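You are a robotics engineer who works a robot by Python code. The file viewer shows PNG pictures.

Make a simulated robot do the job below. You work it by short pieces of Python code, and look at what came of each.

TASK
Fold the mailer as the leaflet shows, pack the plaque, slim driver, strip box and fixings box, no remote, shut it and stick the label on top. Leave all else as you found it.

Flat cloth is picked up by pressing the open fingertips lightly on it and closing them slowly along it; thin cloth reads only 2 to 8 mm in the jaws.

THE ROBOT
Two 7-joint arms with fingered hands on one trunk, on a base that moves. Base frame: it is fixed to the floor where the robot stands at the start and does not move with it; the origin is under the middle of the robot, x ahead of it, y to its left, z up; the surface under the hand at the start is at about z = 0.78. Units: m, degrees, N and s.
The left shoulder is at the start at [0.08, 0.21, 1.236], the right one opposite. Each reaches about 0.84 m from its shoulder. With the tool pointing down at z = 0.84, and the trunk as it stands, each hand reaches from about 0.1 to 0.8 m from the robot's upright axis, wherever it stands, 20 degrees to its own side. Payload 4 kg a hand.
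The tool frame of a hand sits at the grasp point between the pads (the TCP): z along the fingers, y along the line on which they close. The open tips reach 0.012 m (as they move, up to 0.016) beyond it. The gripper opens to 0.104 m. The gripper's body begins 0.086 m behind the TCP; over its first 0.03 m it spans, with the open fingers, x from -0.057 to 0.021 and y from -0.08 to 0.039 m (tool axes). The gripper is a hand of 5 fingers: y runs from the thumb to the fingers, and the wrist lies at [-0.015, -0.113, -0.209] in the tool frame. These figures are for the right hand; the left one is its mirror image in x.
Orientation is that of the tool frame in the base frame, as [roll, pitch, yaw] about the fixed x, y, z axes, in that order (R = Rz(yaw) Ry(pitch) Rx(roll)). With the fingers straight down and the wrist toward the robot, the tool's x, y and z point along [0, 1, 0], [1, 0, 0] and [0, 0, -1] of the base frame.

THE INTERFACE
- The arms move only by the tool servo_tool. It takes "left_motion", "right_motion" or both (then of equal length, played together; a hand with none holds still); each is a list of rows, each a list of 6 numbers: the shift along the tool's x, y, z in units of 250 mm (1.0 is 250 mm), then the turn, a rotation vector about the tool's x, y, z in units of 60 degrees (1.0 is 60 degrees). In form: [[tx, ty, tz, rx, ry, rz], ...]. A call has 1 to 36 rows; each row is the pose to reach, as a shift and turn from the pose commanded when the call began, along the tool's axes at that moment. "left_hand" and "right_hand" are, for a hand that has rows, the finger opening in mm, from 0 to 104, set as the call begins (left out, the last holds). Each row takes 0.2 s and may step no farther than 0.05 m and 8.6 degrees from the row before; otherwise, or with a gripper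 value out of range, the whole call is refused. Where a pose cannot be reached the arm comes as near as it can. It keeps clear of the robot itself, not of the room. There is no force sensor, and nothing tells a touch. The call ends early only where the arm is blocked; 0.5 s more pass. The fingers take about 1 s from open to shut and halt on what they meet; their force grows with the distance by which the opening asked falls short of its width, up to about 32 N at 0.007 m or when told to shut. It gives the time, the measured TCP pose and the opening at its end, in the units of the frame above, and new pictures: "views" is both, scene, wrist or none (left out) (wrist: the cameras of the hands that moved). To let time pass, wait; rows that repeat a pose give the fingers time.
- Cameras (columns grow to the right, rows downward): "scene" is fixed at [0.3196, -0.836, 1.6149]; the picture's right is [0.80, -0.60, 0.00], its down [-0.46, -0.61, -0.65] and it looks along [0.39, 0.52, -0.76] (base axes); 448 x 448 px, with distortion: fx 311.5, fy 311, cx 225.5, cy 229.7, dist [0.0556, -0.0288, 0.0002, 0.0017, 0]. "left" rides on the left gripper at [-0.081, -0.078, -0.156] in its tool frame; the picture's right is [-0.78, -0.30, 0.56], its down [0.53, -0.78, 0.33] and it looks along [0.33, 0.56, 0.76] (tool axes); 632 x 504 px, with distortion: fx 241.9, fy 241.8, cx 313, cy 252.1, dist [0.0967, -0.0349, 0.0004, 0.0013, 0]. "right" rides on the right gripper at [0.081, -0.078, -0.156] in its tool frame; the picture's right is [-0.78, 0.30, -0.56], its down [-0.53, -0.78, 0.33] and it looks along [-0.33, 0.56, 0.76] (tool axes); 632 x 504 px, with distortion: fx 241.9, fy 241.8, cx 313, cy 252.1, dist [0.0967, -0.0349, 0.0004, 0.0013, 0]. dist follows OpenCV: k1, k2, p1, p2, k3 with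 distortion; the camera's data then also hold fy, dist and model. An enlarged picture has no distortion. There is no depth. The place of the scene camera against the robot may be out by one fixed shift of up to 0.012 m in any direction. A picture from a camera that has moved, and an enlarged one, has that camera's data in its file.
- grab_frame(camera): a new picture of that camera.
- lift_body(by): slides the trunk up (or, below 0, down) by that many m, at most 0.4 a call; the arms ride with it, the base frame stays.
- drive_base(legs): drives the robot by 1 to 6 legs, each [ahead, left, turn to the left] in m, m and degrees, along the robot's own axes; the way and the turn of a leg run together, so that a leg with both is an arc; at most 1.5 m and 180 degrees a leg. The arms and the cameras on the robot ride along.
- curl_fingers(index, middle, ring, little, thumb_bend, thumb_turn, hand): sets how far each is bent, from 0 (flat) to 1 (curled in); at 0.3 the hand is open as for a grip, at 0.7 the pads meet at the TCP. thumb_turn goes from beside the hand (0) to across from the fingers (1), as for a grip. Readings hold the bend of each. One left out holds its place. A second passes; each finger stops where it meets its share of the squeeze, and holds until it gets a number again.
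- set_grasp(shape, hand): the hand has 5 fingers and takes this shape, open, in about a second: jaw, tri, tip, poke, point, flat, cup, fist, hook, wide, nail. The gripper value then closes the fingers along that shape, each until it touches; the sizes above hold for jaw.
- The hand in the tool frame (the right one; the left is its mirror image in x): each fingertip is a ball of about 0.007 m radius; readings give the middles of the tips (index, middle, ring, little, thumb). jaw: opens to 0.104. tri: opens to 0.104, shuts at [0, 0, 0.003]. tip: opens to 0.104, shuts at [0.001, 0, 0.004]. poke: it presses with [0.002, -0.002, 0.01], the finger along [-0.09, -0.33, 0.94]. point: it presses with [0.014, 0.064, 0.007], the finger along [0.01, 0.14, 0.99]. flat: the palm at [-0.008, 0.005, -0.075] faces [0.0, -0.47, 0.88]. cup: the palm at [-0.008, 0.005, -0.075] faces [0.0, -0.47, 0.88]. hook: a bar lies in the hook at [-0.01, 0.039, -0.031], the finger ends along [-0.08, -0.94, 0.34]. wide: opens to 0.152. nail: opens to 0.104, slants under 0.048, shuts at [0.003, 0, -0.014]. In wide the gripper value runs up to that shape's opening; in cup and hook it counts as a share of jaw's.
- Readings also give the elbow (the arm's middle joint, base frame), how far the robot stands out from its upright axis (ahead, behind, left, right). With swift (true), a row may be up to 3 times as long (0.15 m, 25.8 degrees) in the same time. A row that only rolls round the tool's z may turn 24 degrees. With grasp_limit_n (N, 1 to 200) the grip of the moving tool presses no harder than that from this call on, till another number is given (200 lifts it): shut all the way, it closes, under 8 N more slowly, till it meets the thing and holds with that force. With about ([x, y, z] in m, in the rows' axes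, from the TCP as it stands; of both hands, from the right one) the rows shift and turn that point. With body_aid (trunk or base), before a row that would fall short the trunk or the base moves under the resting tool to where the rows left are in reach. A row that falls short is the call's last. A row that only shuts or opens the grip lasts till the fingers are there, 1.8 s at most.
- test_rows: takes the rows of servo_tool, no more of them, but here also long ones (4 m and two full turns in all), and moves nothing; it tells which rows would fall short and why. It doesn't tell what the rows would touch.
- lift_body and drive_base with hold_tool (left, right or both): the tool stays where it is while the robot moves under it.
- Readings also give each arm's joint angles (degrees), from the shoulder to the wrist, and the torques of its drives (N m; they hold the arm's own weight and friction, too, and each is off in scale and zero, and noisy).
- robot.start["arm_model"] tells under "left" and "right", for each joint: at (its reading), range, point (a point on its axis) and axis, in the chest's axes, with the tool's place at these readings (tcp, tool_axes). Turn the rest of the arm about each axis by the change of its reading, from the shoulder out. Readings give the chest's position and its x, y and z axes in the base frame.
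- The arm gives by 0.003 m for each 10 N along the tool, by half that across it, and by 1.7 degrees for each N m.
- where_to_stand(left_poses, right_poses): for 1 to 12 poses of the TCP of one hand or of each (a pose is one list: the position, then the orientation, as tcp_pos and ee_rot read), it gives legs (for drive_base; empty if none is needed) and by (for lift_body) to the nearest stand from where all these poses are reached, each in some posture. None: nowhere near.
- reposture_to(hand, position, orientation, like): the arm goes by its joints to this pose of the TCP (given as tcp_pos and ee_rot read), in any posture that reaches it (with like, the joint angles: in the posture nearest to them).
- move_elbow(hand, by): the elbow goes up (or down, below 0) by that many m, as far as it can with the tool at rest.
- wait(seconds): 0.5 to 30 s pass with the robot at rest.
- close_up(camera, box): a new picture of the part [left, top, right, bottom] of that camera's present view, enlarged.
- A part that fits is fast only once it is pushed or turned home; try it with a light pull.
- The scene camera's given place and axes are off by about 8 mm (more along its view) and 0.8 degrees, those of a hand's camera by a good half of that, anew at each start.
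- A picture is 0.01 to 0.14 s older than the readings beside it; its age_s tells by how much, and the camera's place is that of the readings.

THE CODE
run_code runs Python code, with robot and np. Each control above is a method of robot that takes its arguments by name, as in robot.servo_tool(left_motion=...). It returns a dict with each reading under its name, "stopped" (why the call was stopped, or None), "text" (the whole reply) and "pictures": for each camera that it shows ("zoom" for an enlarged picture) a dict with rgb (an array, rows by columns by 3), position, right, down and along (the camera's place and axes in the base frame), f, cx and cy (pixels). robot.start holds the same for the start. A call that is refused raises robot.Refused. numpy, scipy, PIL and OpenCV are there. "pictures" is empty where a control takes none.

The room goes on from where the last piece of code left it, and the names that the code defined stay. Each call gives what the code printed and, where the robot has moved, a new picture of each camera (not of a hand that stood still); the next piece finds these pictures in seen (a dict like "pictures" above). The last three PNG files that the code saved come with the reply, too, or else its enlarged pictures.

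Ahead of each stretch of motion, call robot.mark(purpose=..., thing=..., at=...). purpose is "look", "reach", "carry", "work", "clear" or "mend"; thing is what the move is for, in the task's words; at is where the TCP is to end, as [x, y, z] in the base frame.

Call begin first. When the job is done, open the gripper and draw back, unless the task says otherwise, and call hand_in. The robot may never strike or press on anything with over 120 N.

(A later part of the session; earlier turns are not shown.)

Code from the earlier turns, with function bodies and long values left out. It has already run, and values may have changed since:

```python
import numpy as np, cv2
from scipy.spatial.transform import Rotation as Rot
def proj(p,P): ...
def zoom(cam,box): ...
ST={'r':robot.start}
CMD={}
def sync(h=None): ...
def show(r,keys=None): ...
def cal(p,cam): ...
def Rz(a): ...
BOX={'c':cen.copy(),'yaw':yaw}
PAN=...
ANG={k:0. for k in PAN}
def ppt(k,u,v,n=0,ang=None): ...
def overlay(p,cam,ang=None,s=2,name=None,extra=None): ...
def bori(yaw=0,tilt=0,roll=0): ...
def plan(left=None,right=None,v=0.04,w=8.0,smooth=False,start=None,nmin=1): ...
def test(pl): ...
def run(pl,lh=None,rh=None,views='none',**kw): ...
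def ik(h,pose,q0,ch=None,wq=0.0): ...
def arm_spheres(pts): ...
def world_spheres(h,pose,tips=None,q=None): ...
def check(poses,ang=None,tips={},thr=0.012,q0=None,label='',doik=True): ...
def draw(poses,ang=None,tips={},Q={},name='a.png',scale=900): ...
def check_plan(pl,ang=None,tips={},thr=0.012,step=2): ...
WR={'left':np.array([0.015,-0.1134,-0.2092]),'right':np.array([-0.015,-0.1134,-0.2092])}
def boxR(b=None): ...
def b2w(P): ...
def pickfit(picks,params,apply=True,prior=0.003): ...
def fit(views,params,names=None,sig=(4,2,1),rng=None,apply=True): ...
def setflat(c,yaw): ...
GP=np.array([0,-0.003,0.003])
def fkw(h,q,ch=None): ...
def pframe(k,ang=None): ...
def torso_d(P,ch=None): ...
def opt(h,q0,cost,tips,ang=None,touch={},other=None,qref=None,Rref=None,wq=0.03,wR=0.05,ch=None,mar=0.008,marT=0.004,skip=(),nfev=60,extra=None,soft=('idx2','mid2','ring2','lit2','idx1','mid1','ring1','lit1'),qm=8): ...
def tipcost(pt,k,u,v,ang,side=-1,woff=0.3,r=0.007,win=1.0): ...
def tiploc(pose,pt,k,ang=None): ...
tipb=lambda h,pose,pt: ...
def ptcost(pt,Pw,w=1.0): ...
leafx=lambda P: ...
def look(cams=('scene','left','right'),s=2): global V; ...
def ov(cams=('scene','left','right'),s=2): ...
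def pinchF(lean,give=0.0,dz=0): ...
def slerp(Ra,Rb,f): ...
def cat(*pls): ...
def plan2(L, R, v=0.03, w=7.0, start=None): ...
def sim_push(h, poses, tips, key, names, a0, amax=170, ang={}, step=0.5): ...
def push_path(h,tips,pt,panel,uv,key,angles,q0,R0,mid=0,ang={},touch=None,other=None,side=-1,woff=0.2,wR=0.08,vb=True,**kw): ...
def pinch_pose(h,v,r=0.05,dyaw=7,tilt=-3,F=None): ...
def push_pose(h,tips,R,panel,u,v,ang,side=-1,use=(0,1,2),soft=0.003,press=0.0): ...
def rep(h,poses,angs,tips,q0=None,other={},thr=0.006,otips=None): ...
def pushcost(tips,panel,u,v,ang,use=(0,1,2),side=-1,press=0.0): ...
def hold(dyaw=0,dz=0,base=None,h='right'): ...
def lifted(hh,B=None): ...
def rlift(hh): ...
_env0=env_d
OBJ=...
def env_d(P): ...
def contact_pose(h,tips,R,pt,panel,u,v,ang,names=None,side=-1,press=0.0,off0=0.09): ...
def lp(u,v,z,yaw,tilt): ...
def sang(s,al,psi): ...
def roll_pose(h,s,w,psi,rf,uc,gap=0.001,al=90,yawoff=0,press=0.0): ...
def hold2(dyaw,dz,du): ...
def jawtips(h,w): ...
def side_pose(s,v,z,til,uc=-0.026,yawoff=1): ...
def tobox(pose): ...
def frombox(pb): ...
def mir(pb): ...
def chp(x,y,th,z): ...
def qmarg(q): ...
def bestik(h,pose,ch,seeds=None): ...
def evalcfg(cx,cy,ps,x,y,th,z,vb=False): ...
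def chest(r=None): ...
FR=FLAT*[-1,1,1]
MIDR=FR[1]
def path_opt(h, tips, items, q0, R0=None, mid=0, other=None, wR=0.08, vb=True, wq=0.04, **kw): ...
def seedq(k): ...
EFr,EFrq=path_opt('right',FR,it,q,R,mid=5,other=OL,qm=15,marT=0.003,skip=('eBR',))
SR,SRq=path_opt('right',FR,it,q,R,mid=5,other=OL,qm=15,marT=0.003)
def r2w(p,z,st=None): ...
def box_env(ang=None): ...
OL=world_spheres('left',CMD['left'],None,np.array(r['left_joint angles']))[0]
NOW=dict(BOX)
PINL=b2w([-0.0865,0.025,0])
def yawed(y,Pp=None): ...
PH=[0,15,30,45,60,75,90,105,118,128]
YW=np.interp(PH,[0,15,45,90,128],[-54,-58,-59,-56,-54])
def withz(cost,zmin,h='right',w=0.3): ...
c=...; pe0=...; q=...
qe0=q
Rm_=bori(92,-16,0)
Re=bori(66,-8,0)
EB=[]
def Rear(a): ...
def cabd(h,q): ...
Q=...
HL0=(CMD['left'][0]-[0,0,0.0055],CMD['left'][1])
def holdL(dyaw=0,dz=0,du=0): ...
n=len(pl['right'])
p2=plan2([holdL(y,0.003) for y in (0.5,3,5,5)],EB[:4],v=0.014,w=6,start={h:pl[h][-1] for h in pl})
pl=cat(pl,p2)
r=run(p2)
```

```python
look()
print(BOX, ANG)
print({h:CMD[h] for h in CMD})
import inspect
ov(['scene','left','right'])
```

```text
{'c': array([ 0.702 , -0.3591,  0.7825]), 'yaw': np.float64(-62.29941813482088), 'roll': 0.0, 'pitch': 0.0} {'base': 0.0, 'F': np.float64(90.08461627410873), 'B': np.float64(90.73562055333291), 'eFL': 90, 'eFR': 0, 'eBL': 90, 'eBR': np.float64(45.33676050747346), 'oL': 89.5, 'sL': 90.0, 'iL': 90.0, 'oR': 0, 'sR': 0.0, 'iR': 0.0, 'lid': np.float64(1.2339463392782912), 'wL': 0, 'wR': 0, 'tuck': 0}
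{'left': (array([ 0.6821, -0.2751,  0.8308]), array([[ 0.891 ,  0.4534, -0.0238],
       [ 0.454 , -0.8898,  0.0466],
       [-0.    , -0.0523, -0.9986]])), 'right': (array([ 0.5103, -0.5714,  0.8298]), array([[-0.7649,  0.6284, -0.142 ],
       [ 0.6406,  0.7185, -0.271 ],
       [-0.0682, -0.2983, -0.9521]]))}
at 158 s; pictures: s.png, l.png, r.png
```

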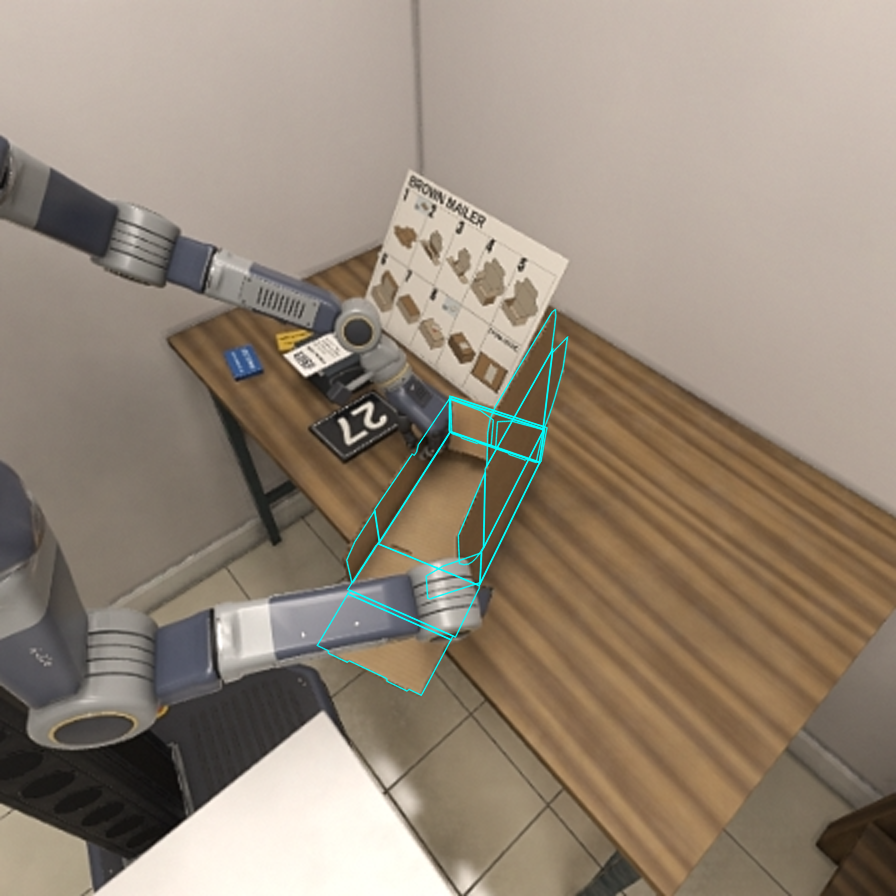

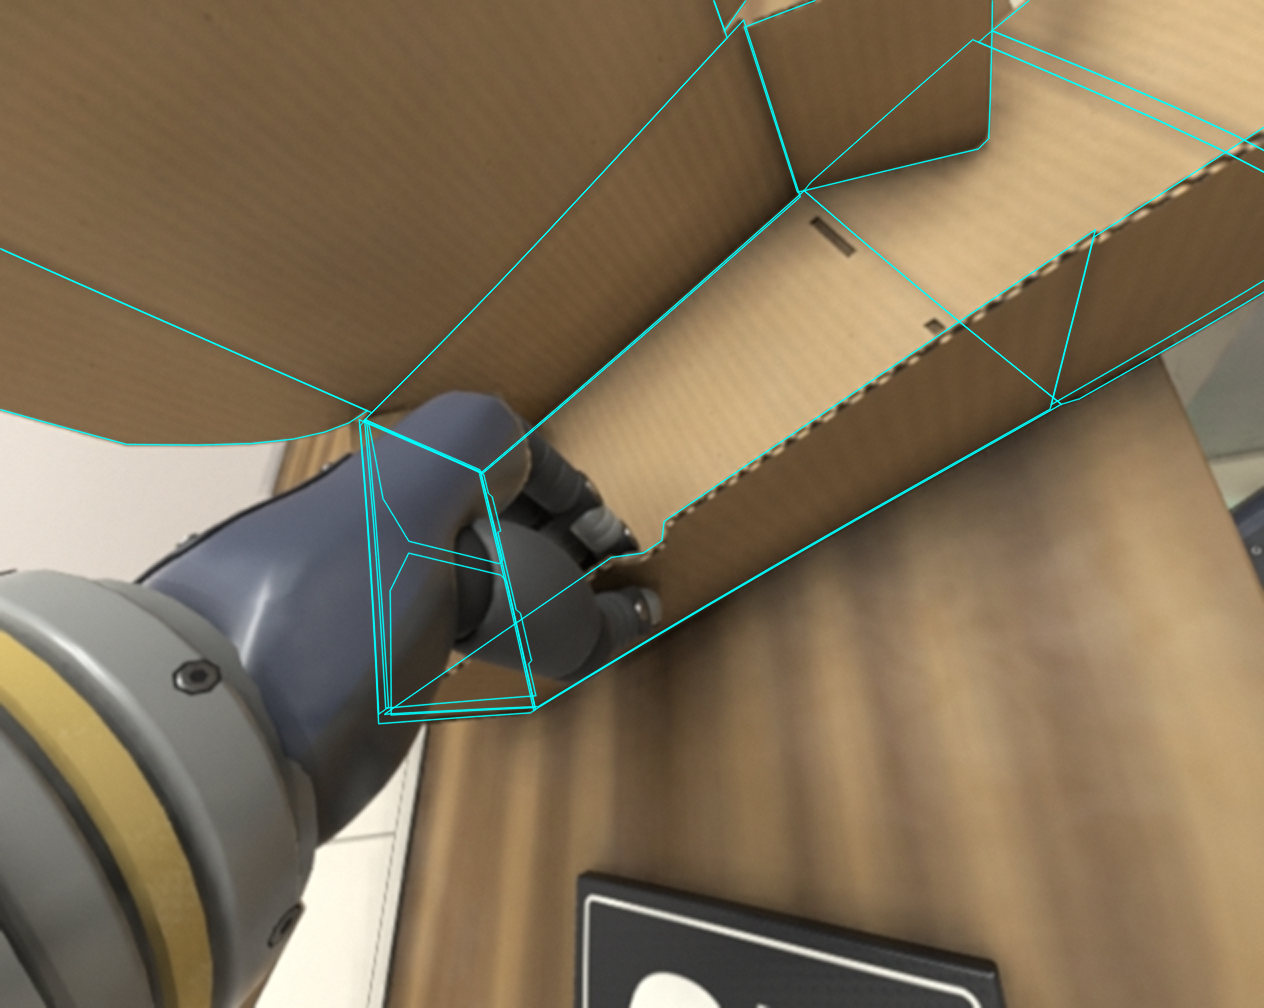

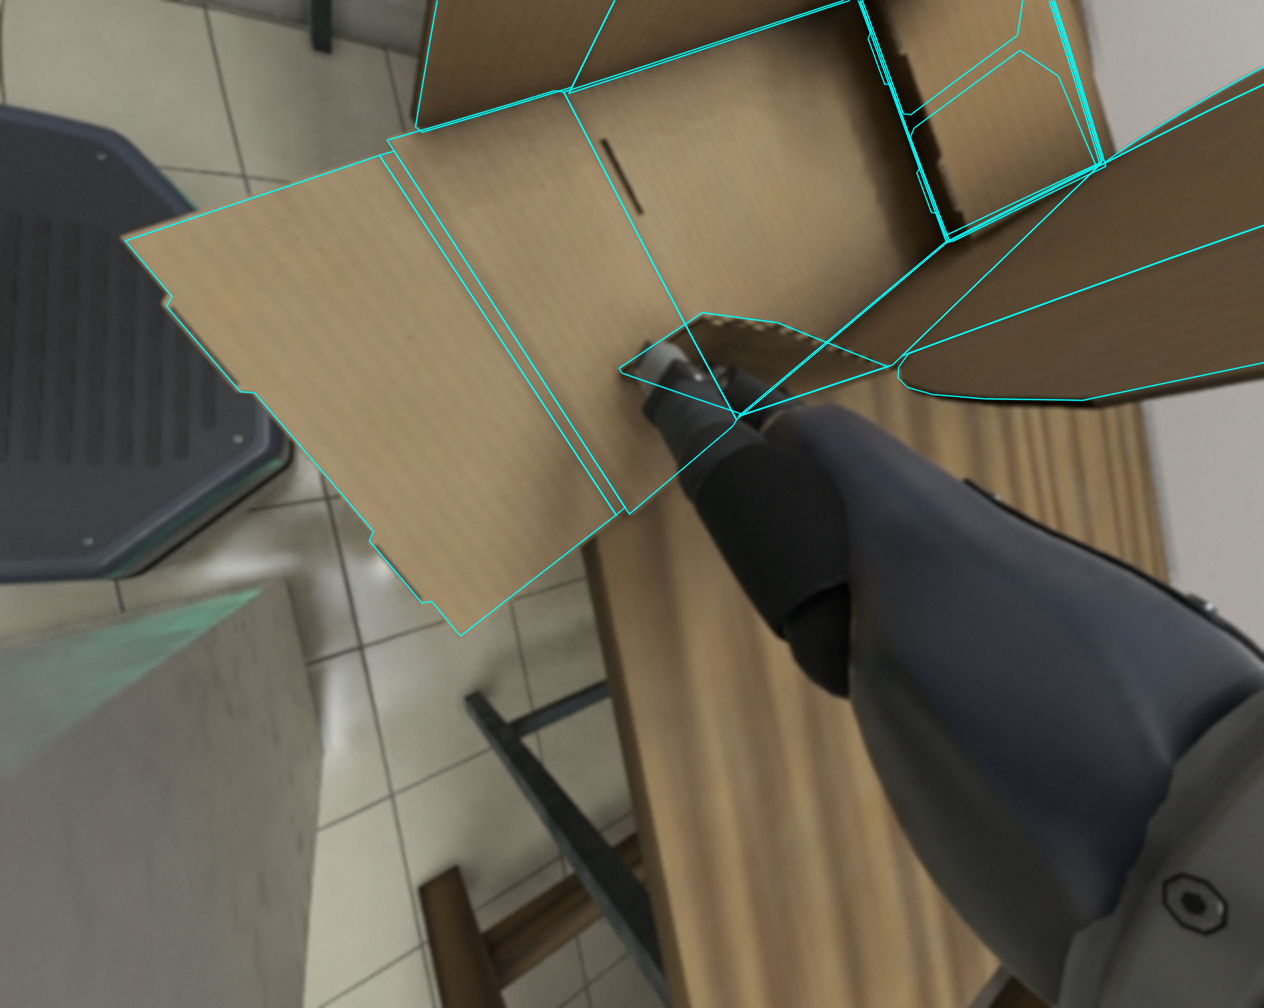

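```python
from PIL import Image
zr=zoom('right',[400,0,580,144]); zs=zoom('scene',[200,175,290,265])
Image.fromarray(zr['rgb']).save('a.png'); Image.fromarray(zs['rgb']).save('b.png')
print(zr['rgb'].shape, zs['rgb'].shape)
print(PAN)
```

```text
(504, 632, 3) (448, 448, 3)
{'base': (None, None, None, [(-86.5, -133.5), (-86.5, 133.5), (86.5, 133.5), (86.5, -133.5)]), 'F': ('base', (-86.5, 0), (0, 1, 0), [(-86.5, -130.5), (-174.8, -130.5), (-174.8, -11), (-165, -4), (-165, 4), (-174.8, 11), (-174.8, 130.5), (-86.5, 130.5)]), 'B': ('base', (86.5, 0), (0, -1, 0), [(86.5, -130.5), (174.8, -130.5), (174.8, 130.5), (86.5, 130.5)]), 'eFL': ('F', (0, 130.5), (1, 0, 0), [(-90, 130.5), (-90, 209), (-94, 212.6), (-157, 212.6), (-169, 188), (-172.5, 130.5)]), 'eFR': ('F', (0, -130.5), (-1, 0, 0), [(-90, -130.5), (-90, -209), (-94, -212.6), (-157, -212.6), (-169, -188), (-172.5, -130.5)]), 'eBL': ('B', (0, 130.5), (1, 0, 0), [(90, 130.5), (90, 209), (94, 212.6), (157, 212.6), (169, 188), (172.5, 130.5)]), 'eBR': ('B', (0, -130.5), (-1, 0, 0), [(90, -130.5), (90, -209), (94, -212.6), (157, -212.6), (169, -188), (172.5, -130.5)]), 'oL': ('base', (0, 133.5), (1, 0, 0), [(-86.5, 133.5), (-88, 138), (-88, 222.3), (88, 222.3), (88, 138), (86.5, 133.5)]), 'sL': ('oL', (0, 222.3), (1, 0, 0), [(-84, 222.3), (-84, 228.5), (84, 228.5), (84, 222.3)]), 'iL': ('sL', (0, 228.5), (1, 0, 0), [(-84, 228.5), (-81, 314.5), (-63, 314.5), (-61, 317.5), (-31, 317.5), (-29, 314.5), (29, 314.5), (31, 317.5), (61, 317.5), (63, 314.5), (81, 314.5), (84, 228.5)]), 'oR': ('base', (0, -133.5), (-1, 0, 0), [(-86.5, -133.5), (-88, -138), (-88, -222.3), (88, -222.3), (88, -138), (86.5, -133.5)]), 'sR': ('oR', (0, -222.3), (-1, 0, 0), [(-84, -222.3), (-84, -228.5), (84, -228.5), (84, -222.3)]), 'iR': ('sR', (0, -228.5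), (-1, 0, 0), [(-84, -228.5), (-81, -314.5), (-63, -314.5), (-61, -317.5), (-31, -317.5), (-29, -314.5), (29, -314.5), (31, -317.5), (61, -317.5), (63, -314.5), (81, -314.5), (84, -228.5)]), 'lid': ('B', (174.8, 0), (0, -1, 0), [(174.8, -122.7), (345, -122.7), (345, 122.7), (174.8, 122.7)]), 'wL': ('lid', (0, 122.7), (1, 0, 0), [(177.5, 122.7), (180, 136), (186, 149), (195.5, 162), (209, 175), (227, 188), (249, 201.3), (310, 201.3), (338, 122.7)]), 'wR': ('lid', (0, -122.7), (-1, 0, 0), [(177.5, -122.7), (180, -136), (186, -149), (195.5, -162), (209, -175), (227, -188), (249, -201.3), (310, -201.3), (338, -122.7)]), 'tuck': ('lid', (345, 0), (0, -1, 0), [(345, -117.5), (403, -117.5), (419, -111), (425, -96), (425, 96), (419, 111), (403, 117.5), (345, 117.5)])}
at 158 s; pictures: a.png, b.png
```

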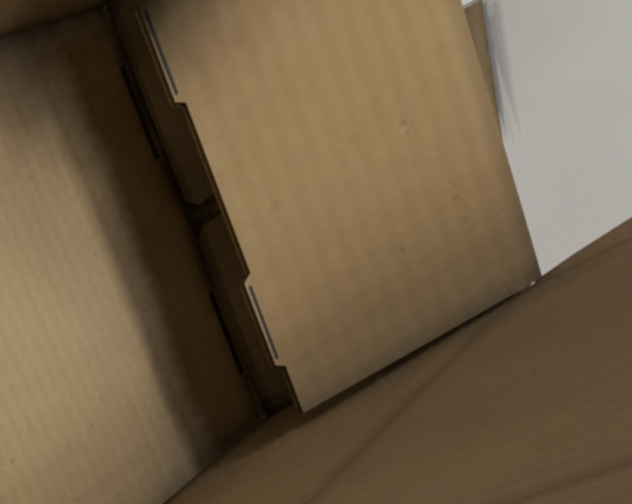

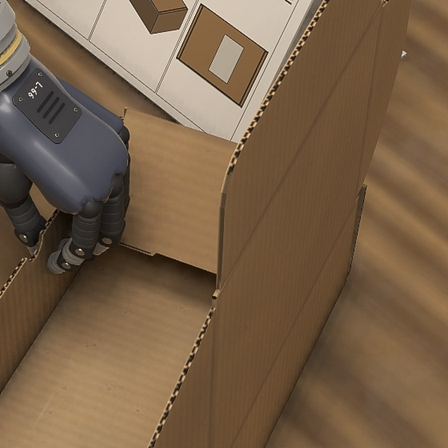

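```python
z1=zoom('right',[420,0,490,56]); z2=zoom('right',[440,66,510,122])
def br(im,g=0.5):
    return (255*(im/255.)**g).astype(np.uint8)
Image.fromarray(np.hstack([br(z1['rgb']),br(z2['rgb'])])).save('a.png')
A0=dict(ANG)
pickfit([(zr,'right',1,(301,413),'iL',81,314.5),(zr,'right',1,(244,286),'iL',31,317.5),(zr,'right',1,(174,101),'iL',-31,317.5),(zr,'right',1,(274,364),'iL',61,317.5),(zr,'right',1,(540,277),'iL',84,228.5),(zs,'scene',1,(153,255),'iL',-31,317.5),(zs,'scene',1,(125,109),'iL',-84,228.5)],['oL','sL','iL'],apply=True)
overlay(zr,'right',s=2,name='b.png');overlay(zs,'scene',s=2,name='c.png');print(ANG)
```

```text
pick [ 0.702  -0.3591  0.7825] {'yaw': -62.3, 'roll': 0.0, 'pitch': 0.0} {'oL': 90.8, 'sL': 0.9, 'iL': 123.7} [1.  2.1 1.4 0.8 1.  0.9 0.9]
{'base': 0.0, 'F': np.float64(90.08461627410873), 'B': np.float64(90.73562055333291), 'eFL': 90, 'eFR': 0, 'eBL': 90, 'eBR': np.float64(45.33676050747346), 'oL': np.float64(90.78994142639172), 'sL': np.float64(0.9489823243637119), 'iL': np.float64(123.73649700361801), 'oR': 0, 'sR': 0.0, 'iR': 0.0, 'lid': np.float64(1.2339463392782912), 'wL': 0, 'wR': 0, 'tuck': 0}
at 158 s; pictures: a.png, b.png, c.png
```

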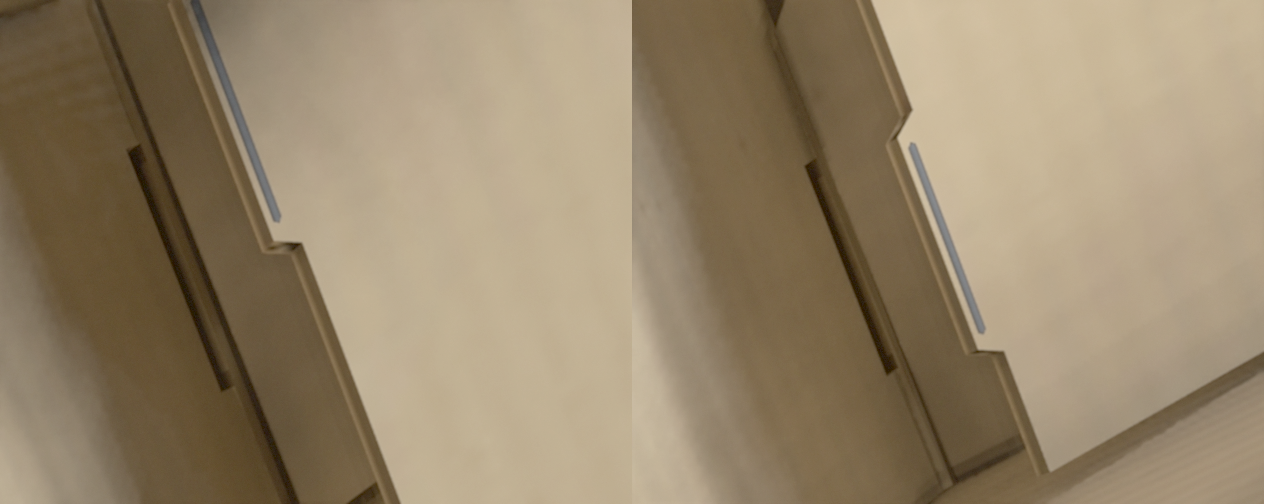

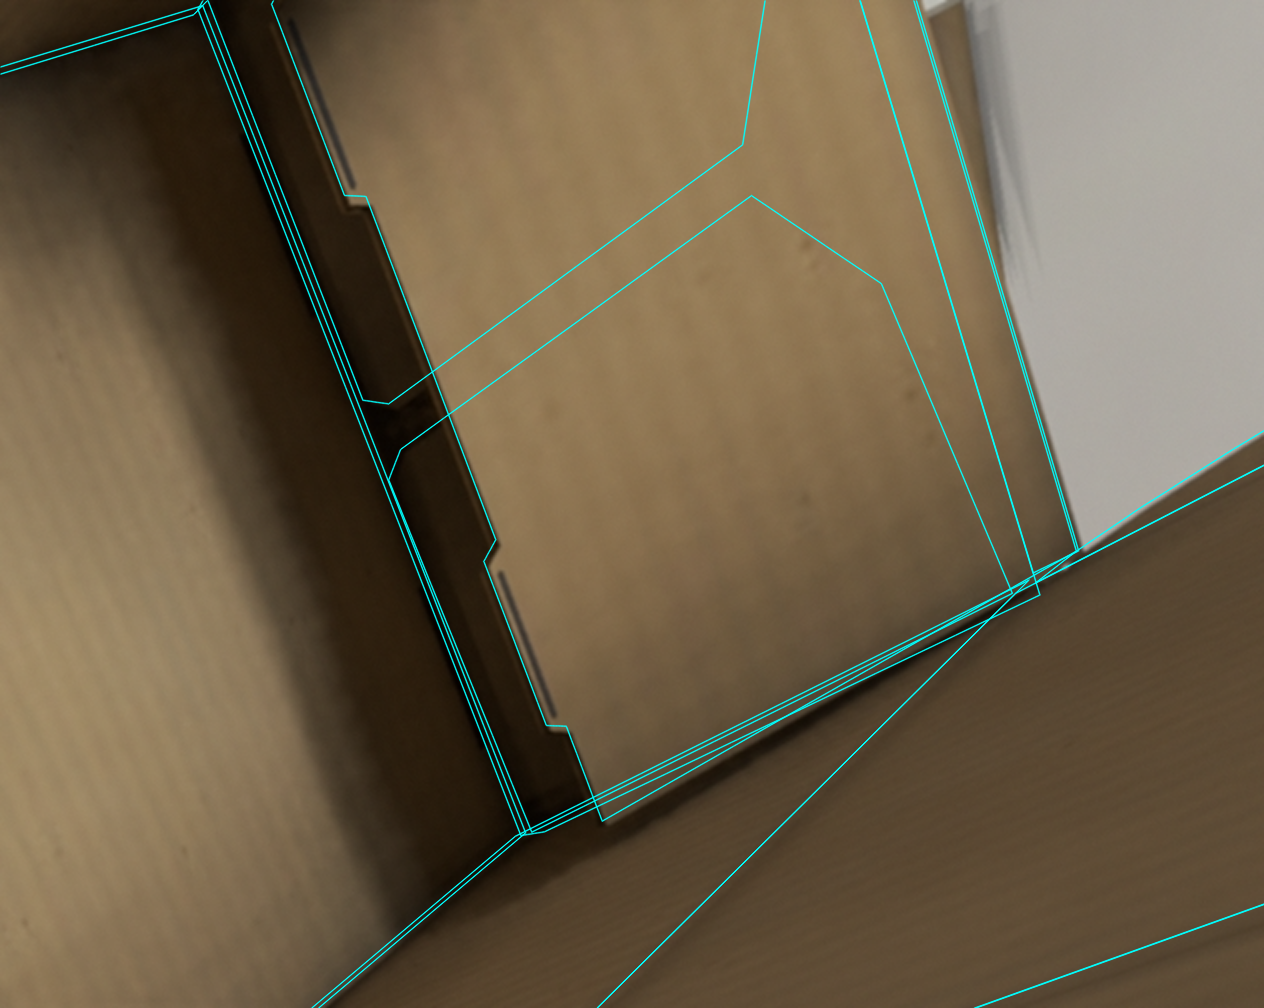

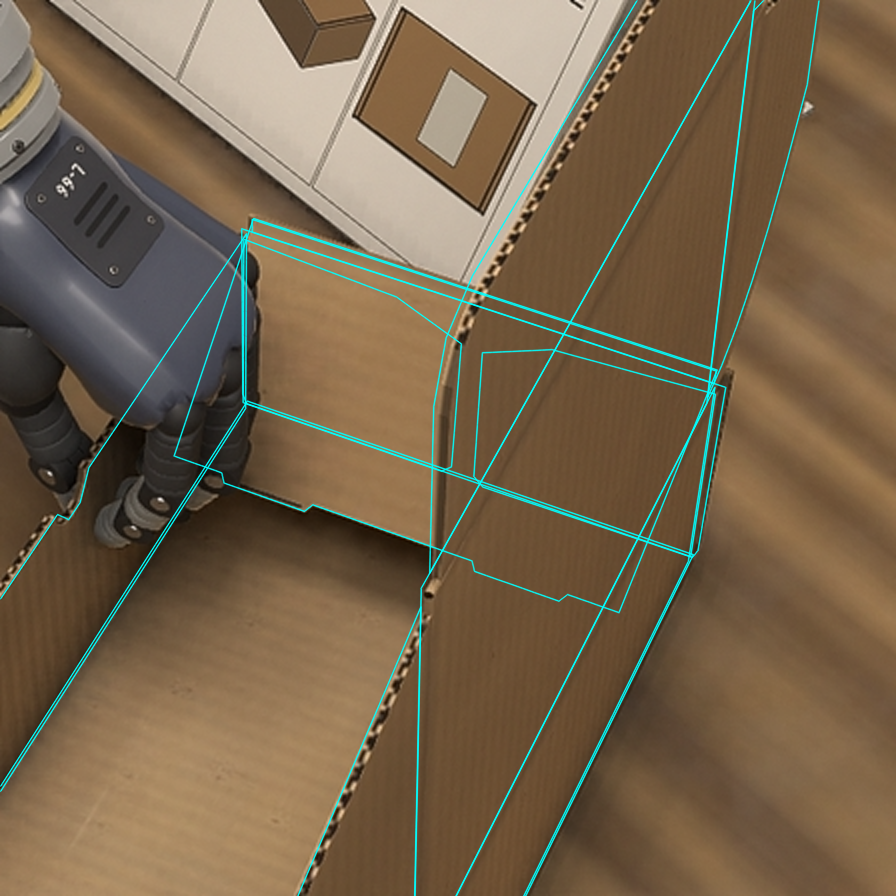

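```python
z1=zoom('scene',[210,182,240,212]); z2=zoom('scene',[255,198,285,228]); z3=zoom('right',[530,60,580,100]); z4=zoom('right',[510,0,560,40])
def up(im,s): return cv2.resize(im,None,fx=s,fy=s,interpolation=cv2.INTER_CUBIC)
Image.fromarray(np.hstack([br(z1['rgb'],.7),br(z2['rgb'],.7)])).save('a.png')
Image.fromarray(np.hstack([br(z3['rgb'],.7),br(z4['rgb'],.7)])).save('b.png')
```

```text
at 158 s; pictures: a.png, b.png
```

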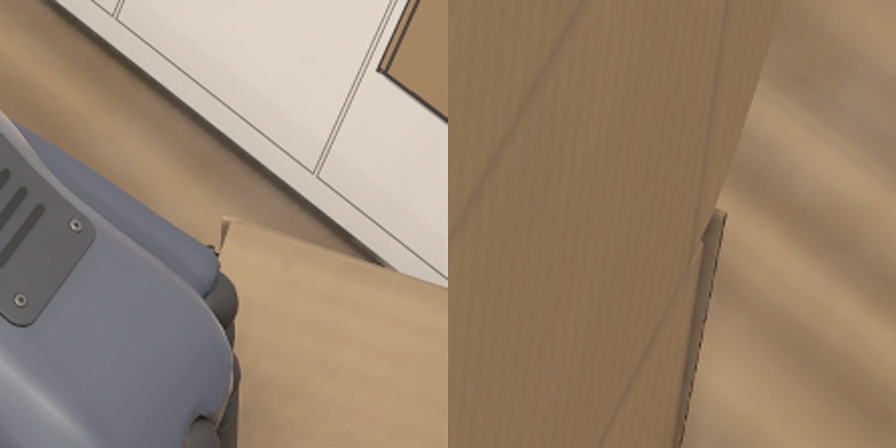

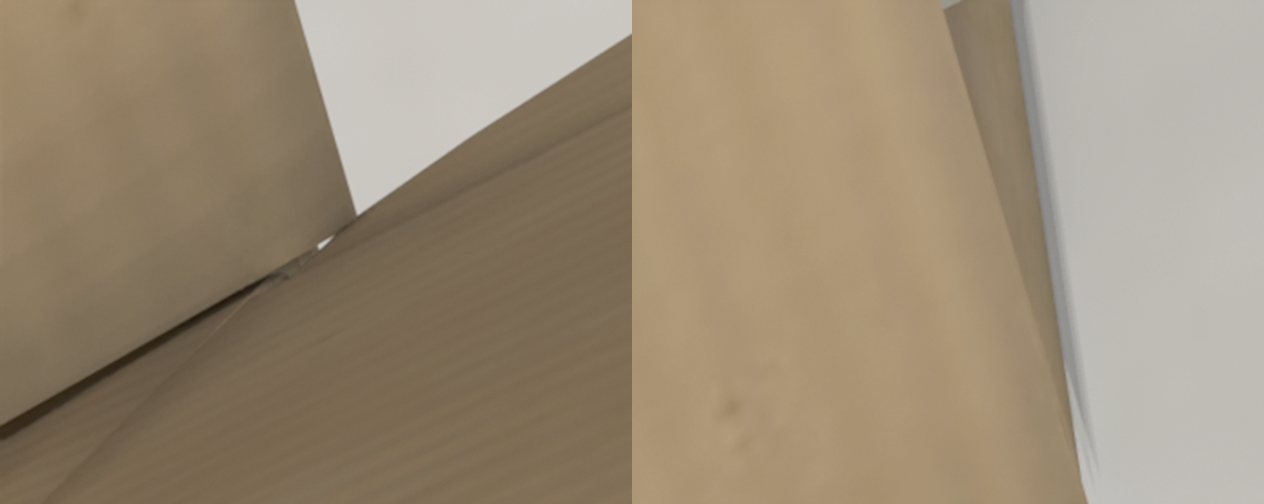

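```python
def ov2(p,cam,hyps,names,s=2,g=0.7):
    q=cal(p,cam);im=cv2.resize(br(p['rgb'],g),None,fx=s,fy=s,interpolation=cv2.INTER_CUBIC)
    for (a,col) in hyps:
        for k in names:
            for n in (-1.5,):
                P=np.array([b2w(ppt(k,u,v,n,a)) for u,v in PAN[k][3]])
                uv,z=proj(q,P);uv=(uv+.5)*s-.5
                cv2.polylines(im,[(uv*8).astype(np.int32)],True,col,1,cv2.LINE_AA,3)
    return im
H=[({'oL':90,'sL':0,'iL':124.6},(255,0,0)),({'oL':90,'sL':62,'iL':62.6},(0,255,255))]
nm=['oL','sL','iL','F','B']
Image.fromarray(np.hstack([ov2(z1,'scene',H,nm,1),ov2(z2,'scene',H,nm,1)])).save('a.png')
Image.fromarray(ov2(zr,'right',H,nm+['base'],2)).save('b.png')
r=ST['r'];print([k for k in r.keys()])
print(r['text'])
```

```text
['stopped', 'text', 'time', 'left_tcp_pos', 'left_ee_rot', 'left_grip_width', 'left_shape', 'left_bend', 'left_fingertips', 'left_joint angles', 'left_joint torques', 'left_elbow', 'right_tcp_pos', 'right_ee_rot', 'right_grip_width', 'right_shape', 'right_bend', 'right_fingertips', 'right_joint angles', 'right_joint torques', 'right_elbow', "left joints allow a turn about the tool's z of", "right joints allow a turn about the tool's z of", 'trunk travel left (down, up)', 'robot x, y, heading', 'stands out', 'chest position', 'chest axes', 'pictures']
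time: 157.6
left_tcp_pos: [0.6807, -0.2756, 0.8381]
left_ee_rot: [-177.2, -0.5, 26.4]
left_grip_width: 0.0
left_shape: jaw
left_bend: [0.72, 0.71, 0.71, 0.71, 0.68, 1.0]
left_fingertips: [[-0.0015, 0.0035, 0.002], [0.0133, 0.0027, 0.0027], [0.0282, 0.0021, 0.0007], [0.0434, 0.0023, -0.0117], [0.0027, -0.0098, 0.0022]]
left_joint angles: [30.6, 42.1, -86.0, 53.4, 69.8, -36.4, -39.6]
left_joint torques: [0.26, 8.37, 2.02, 1.21, -0.33, 0.41, 0.1]
left_elbow: [0.4375, 0.0105, 1.1632]
right_tcp_pos: [0.5089, -0.5706, 0.8309]
right_ee_rot: [-162.7, 3.9, 140.1]
right_grip_width: 0.0002
right_shape: flat
right_bend: [0.0, 0.0, 0.0, 0.0, 0.7, 0.0]
right_fingertips: [[0.0129, 0.0971, -0.0259], [-0.0107, 0.1053, -0.0205], [-0.0316, 0.0983, -0.0247], [-0.0552, 0.0753, -0.0373], [0.0401, 0.0571, -0.0469]]
right_joint angles: [-3.6, 3.5, 17.1, 79.1, 17.2, -73.1, -76.1]
right_joint torques: [-0.44, 4.33, -0.79, 4.61, 0.74, 0.38, -0.01]
right_elbow: [0.2019, -0.4939, 1.0842]
left joints allow a turn about the tool's z of: [50.0, -140.0]
right joints allow a turn about the tool's z of: [210.0, -130.0]
trunk travel left (down, up): [-0.76, 0.08]
robot x, y, heading: [0.1499, -0.2828, -8.2]
stands out: [0.591, 0.27, 0.404, 0.326]
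chest position: [0.1523, -0.2809, 1.384]
chest axes: [[0.9897, -0.1434, -0.0011], [0.1434, 0.9897, 0.0004], [0.001, -0.0005, 1.0]]
at 158 s; pictures: a.png, b.png
```

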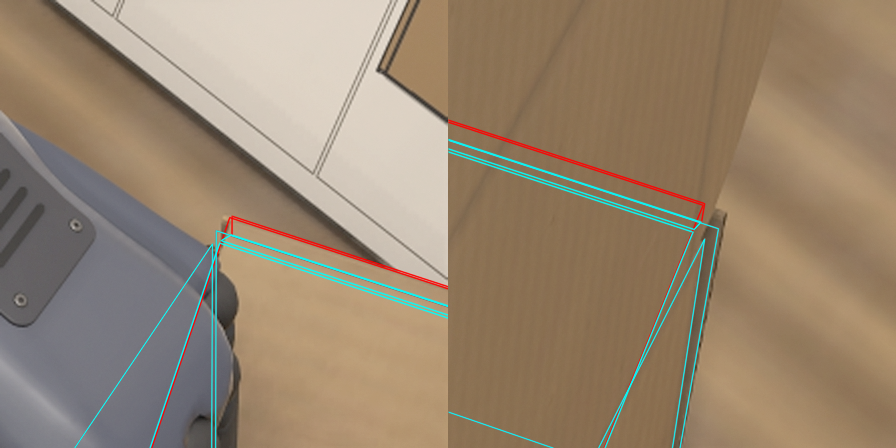

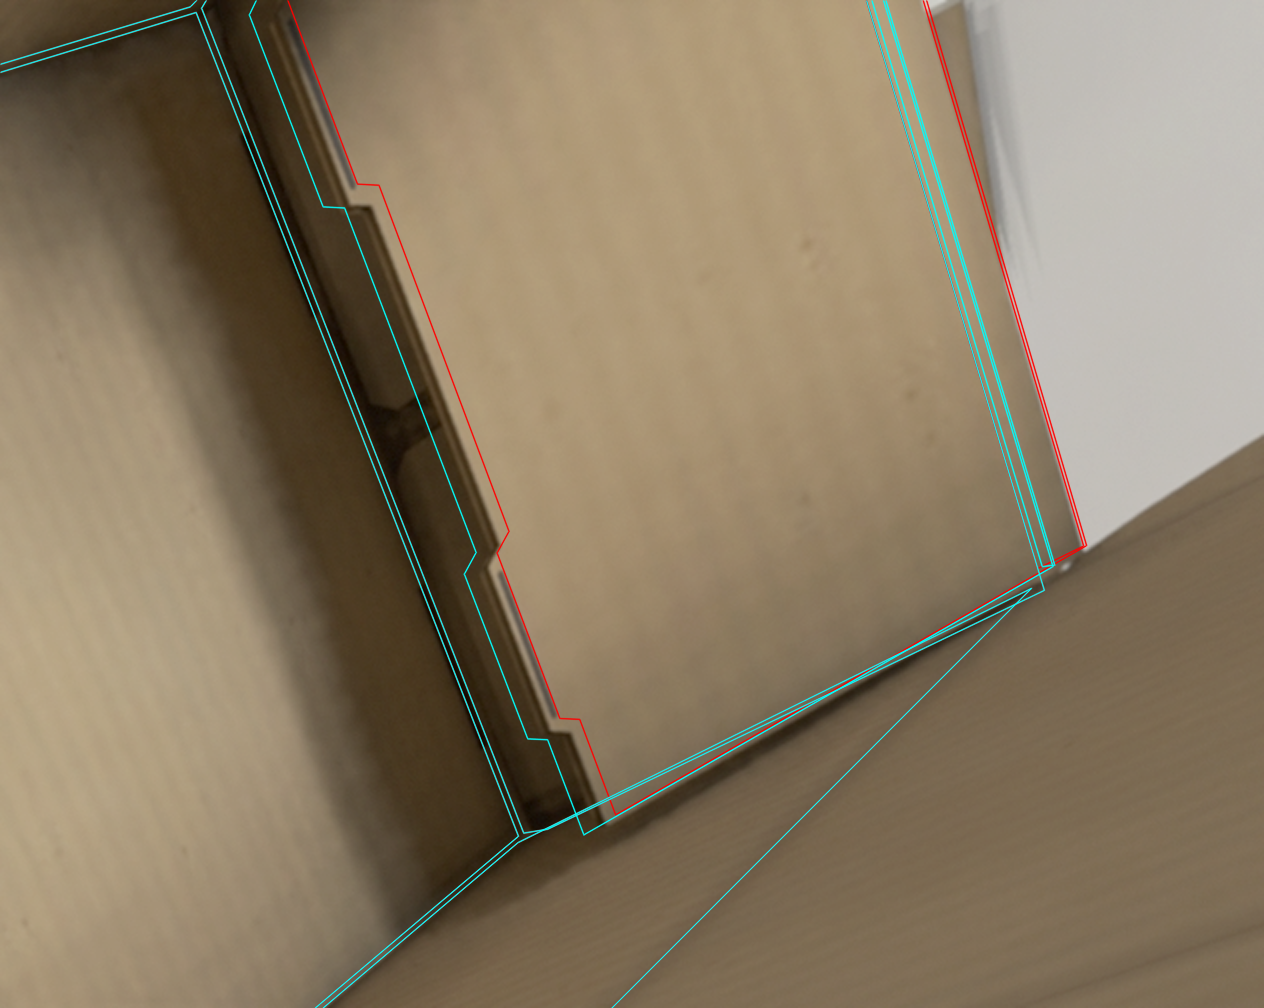

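```python
ANG.update({'oL':86.5,'sL':64,'iL':64})
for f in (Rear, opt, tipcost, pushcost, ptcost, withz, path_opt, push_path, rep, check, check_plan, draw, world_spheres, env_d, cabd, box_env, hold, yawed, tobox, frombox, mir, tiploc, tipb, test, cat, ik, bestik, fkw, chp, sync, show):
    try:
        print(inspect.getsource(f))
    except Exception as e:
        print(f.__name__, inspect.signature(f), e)
```

```text
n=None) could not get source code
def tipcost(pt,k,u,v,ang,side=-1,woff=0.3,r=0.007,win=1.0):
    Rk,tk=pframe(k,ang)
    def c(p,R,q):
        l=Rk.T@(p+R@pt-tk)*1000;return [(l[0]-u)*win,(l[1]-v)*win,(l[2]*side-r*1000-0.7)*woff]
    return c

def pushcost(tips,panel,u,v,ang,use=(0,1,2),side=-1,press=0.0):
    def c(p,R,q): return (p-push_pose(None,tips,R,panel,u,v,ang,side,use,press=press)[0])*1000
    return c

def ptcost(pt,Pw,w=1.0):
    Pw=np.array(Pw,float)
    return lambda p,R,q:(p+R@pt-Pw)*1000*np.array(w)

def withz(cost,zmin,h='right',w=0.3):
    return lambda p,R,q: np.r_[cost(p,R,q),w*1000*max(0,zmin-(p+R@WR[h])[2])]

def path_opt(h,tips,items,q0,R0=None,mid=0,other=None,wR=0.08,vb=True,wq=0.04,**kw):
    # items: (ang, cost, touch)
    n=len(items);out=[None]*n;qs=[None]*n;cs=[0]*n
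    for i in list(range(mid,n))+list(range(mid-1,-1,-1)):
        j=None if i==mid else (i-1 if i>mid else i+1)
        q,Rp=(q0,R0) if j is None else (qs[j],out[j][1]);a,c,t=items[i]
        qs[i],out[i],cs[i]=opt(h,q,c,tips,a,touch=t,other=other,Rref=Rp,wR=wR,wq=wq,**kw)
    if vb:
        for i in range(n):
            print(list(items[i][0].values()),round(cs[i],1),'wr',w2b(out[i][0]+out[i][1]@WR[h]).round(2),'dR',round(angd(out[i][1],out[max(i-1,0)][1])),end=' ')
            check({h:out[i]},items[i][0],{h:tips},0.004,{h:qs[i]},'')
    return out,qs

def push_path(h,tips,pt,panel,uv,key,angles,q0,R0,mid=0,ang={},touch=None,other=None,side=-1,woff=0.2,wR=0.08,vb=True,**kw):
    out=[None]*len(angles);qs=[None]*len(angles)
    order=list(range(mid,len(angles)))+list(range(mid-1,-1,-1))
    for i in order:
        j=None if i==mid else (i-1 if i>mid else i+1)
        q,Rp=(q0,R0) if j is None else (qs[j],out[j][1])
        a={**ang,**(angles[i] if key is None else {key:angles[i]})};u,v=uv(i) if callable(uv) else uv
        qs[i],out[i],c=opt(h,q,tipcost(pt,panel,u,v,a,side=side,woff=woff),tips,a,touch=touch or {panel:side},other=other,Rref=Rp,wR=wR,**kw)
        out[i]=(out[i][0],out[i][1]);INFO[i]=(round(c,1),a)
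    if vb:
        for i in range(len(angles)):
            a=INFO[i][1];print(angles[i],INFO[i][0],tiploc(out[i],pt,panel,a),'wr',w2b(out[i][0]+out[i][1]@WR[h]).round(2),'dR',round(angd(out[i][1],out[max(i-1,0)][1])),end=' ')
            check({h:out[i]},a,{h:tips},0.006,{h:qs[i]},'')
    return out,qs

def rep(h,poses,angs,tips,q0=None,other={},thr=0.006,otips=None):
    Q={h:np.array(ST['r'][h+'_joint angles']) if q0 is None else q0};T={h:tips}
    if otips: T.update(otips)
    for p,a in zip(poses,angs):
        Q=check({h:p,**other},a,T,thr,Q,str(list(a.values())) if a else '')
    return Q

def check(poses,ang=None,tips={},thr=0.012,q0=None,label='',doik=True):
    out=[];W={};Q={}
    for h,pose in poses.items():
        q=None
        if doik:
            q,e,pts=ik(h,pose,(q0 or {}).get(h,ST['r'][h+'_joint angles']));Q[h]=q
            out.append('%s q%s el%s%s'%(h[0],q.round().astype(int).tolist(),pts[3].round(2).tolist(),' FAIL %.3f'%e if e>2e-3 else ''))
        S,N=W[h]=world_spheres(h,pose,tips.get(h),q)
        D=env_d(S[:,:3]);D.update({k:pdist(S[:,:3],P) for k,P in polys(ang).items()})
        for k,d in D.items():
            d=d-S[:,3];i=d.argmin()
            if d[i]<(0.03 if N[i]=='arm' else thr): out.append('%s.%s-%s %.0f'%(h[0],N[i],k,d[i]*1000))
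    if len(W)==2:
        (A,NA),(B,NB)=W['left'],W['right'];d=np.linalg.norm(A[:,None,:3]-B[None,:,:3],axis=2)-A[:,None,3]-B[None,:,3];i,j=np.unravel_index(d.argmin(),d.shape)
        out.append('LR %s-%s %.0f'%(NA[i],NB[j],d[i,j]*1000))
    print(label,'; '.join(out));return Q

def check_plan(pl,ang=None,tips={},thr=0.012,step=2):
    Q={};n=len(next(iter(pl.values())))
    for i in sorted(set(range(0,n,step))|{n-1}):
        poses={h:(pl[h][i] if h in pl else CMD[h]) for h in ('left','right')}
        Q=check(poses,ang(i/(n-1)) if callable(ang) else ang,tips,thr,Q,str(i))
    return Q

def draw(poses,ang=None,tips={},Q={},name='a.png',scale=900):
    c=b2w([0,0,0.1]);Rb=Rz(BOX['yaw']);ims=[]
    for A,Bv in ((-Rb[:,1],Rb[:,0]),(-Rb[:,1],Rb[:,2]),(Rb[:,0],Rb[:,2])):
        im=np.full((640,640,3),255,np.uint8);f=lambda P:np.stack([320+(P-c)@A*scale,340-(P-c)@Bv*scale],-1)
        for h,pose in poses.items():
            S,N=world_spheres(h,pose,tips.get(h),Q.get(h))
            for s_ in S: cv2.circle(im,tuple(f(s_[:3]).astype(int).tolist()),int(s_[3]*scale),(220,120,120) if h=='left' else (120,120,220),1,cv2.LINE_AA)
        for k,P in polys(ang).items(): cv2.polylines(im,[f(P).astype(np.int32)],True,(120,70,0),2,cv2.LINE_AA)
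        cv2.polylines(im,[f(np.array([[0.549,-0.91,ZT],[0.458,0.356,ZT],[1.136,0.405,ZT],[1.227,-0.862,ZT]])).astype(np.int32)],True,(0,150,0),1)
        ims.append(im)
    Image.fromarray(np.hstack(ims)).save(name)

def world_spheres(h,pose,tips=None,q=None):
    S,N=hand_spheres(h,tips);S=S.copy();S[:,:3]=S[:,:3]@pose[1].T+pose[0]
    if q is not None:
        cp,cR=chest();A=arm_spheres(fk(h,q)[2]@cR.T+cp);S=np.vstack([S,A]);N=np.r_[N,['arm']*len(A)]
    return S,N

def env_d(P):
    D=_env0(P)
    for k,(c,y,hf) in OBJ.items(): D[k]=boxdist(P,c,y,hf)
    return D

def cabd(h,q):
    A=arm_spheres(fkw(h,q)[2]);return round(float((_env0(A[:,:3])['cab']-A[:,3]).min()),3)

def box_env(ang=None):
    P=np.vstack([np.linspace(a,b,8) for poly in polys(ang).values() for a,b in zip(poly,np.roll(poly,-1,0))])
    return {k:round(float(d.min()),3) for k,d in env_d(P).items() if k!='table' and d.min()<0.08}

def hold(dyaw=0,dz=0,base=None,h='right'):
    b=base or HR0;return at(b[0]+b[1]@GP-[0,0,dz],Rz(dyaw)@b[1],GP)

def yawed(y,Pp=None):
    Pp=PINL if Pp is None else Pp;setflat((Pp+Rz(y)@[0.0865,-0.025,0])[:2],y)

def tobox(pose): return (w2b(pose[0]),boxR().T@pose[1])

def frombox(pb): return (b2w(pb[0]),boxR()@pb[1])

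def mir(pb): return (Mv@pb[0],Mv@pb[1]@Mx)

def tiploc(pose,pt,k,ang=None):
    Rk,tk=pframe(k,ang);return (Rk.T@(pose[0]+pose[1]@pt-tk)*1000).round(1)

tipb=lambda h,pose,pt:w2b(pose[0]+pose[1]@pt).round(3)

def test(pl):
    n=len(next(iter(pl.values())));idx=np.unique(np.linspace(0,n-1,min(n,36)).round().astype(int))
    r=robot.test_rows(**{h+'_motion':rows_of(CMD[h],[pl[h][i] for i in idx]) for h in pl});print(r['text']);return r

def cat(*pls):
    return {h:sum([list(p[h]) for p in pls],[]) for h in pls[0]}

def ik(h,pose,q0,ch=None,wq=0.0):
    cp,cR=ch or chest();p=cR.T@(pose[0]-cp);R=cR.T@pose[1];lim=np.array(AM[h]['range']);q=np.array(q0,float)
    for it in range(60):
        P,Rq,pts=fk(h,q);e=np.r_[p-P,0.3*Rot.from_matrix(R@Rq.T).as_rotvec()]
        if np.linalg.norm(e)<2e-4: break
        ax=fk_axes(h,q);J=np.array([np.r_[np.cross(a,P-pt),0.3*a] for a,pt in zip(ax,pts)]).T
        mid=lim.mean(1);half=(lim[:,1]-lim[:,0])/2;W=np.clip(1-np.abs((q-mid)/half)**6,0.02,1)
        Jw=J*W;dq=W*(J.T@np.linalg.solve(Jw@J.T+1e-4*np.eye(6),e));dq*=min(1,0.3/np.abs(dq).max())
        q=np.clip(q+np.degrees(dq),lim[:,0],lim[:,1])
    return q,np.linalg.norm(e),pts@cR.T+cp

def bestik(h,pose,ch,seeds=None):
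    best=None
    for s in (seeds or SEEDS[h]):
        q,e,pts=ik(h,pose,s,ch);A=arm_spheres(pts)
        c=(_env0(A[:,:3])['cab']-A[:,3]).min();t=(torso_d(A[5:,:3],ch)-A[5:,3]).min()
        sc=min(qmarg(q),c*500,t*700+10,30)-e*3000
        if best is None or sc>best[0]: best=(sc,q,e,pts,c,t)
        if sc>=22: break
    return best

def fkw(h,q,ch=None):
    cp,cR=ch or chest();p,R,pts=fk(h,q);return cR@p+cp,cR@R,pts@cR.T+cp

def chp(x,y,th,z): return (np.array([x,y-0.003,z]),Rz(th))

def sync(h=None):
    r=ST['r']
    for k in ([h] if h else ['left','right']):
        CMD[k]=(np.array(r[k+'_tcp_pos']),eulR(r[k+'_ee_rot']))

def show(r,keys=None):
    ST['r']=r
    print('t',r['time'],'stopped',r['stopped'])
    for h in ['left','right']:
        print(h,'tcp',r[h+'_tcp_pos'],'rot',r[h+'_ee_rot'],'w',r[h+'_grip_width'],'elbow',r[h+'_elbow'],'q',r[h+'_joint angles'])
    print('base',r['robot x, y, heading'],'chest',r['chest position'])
at 158 s; pictures: none, as the robot has not moved
```

```python
np.set_printoptions(precision=4,suppress=True,linewidth=170)
print(PH, type(EB), len(EB), type(EB[0]), [type(x) for x in EB[0]])
print(type(EFr),len(EFr),[type(x) for x in EFr[0]])
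print(type(SR),len(SR),[type(x) for x in SR[0]])
print(FR, MIDR, WR, GP, PINL, HL0)
print(OBJ)
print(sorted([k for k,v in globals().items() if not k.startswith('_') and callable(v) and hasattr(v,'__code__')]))
```

```text
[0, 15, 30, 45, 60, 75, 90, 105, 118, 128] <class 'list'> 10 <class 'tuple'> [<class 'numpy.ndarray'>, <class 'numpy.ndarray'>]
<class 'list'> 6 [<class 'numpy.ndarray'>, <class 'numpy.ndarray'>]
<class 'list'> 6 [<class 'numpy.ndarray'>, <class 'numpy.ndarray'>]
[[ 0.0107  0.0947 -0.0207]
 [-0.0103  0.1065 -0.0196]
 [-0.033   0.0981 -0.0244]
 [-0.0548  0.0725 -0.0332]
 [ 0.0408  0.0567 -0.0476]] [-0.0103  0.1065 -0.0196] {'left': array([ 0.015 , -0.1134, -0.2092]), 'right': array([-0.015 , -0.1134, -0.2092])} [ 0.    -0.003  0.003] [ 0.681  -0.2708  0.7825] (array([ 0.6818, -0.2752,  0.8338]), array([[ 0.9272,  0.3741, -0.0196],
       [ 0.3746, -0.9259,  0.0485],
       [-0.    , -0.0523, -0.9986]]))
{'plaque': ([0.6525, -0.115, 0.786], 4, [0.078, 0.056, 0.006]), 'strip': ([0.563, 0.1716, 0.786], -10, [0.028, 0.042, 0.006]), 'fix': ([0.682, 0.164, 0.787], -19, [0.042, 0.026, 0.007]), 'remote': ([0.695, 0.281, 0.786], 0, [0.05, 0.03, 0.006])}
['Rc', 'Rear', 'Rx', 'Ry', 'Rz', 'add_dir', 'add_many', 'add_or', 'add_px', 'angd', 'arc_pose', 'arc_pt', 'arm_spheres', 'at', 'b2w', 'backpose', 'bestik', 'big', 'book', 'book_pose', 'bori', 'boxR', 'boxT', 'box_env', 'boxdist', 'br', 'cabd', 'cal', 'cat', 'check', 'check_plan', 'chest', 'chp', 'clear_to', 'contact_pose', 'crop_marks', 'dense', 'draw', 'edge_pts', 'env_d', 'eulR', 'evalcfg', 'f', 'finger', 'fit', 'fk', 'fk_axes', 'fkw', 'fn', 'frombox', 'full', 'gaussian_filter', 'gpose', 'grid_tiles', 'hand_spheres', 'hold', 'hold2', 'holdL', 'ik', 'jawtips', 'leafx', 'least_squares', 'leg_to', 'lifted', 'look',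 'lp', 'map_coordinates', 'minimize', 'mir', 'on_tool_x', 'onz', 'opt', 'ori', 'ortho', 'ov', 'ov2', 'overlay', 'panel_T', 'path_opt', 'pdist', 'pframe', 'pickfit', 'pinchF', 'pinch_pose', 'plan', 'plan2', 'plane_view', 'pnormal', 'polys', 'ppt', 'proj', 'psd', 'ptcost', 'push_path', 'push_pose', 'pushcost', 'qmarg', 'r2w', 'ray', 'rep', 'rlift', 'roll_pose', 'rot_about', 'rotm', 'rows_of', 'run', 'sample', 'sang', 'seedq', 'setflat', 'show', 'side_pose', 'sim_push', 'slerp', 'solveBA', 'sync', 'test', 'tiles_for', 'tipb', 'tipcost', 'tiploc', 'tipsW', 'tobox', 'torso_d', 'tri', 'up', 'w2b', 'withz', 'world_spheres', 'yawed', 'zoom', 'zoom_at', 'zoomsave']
at 158 s; pictures: none, as the robot has not moved
```

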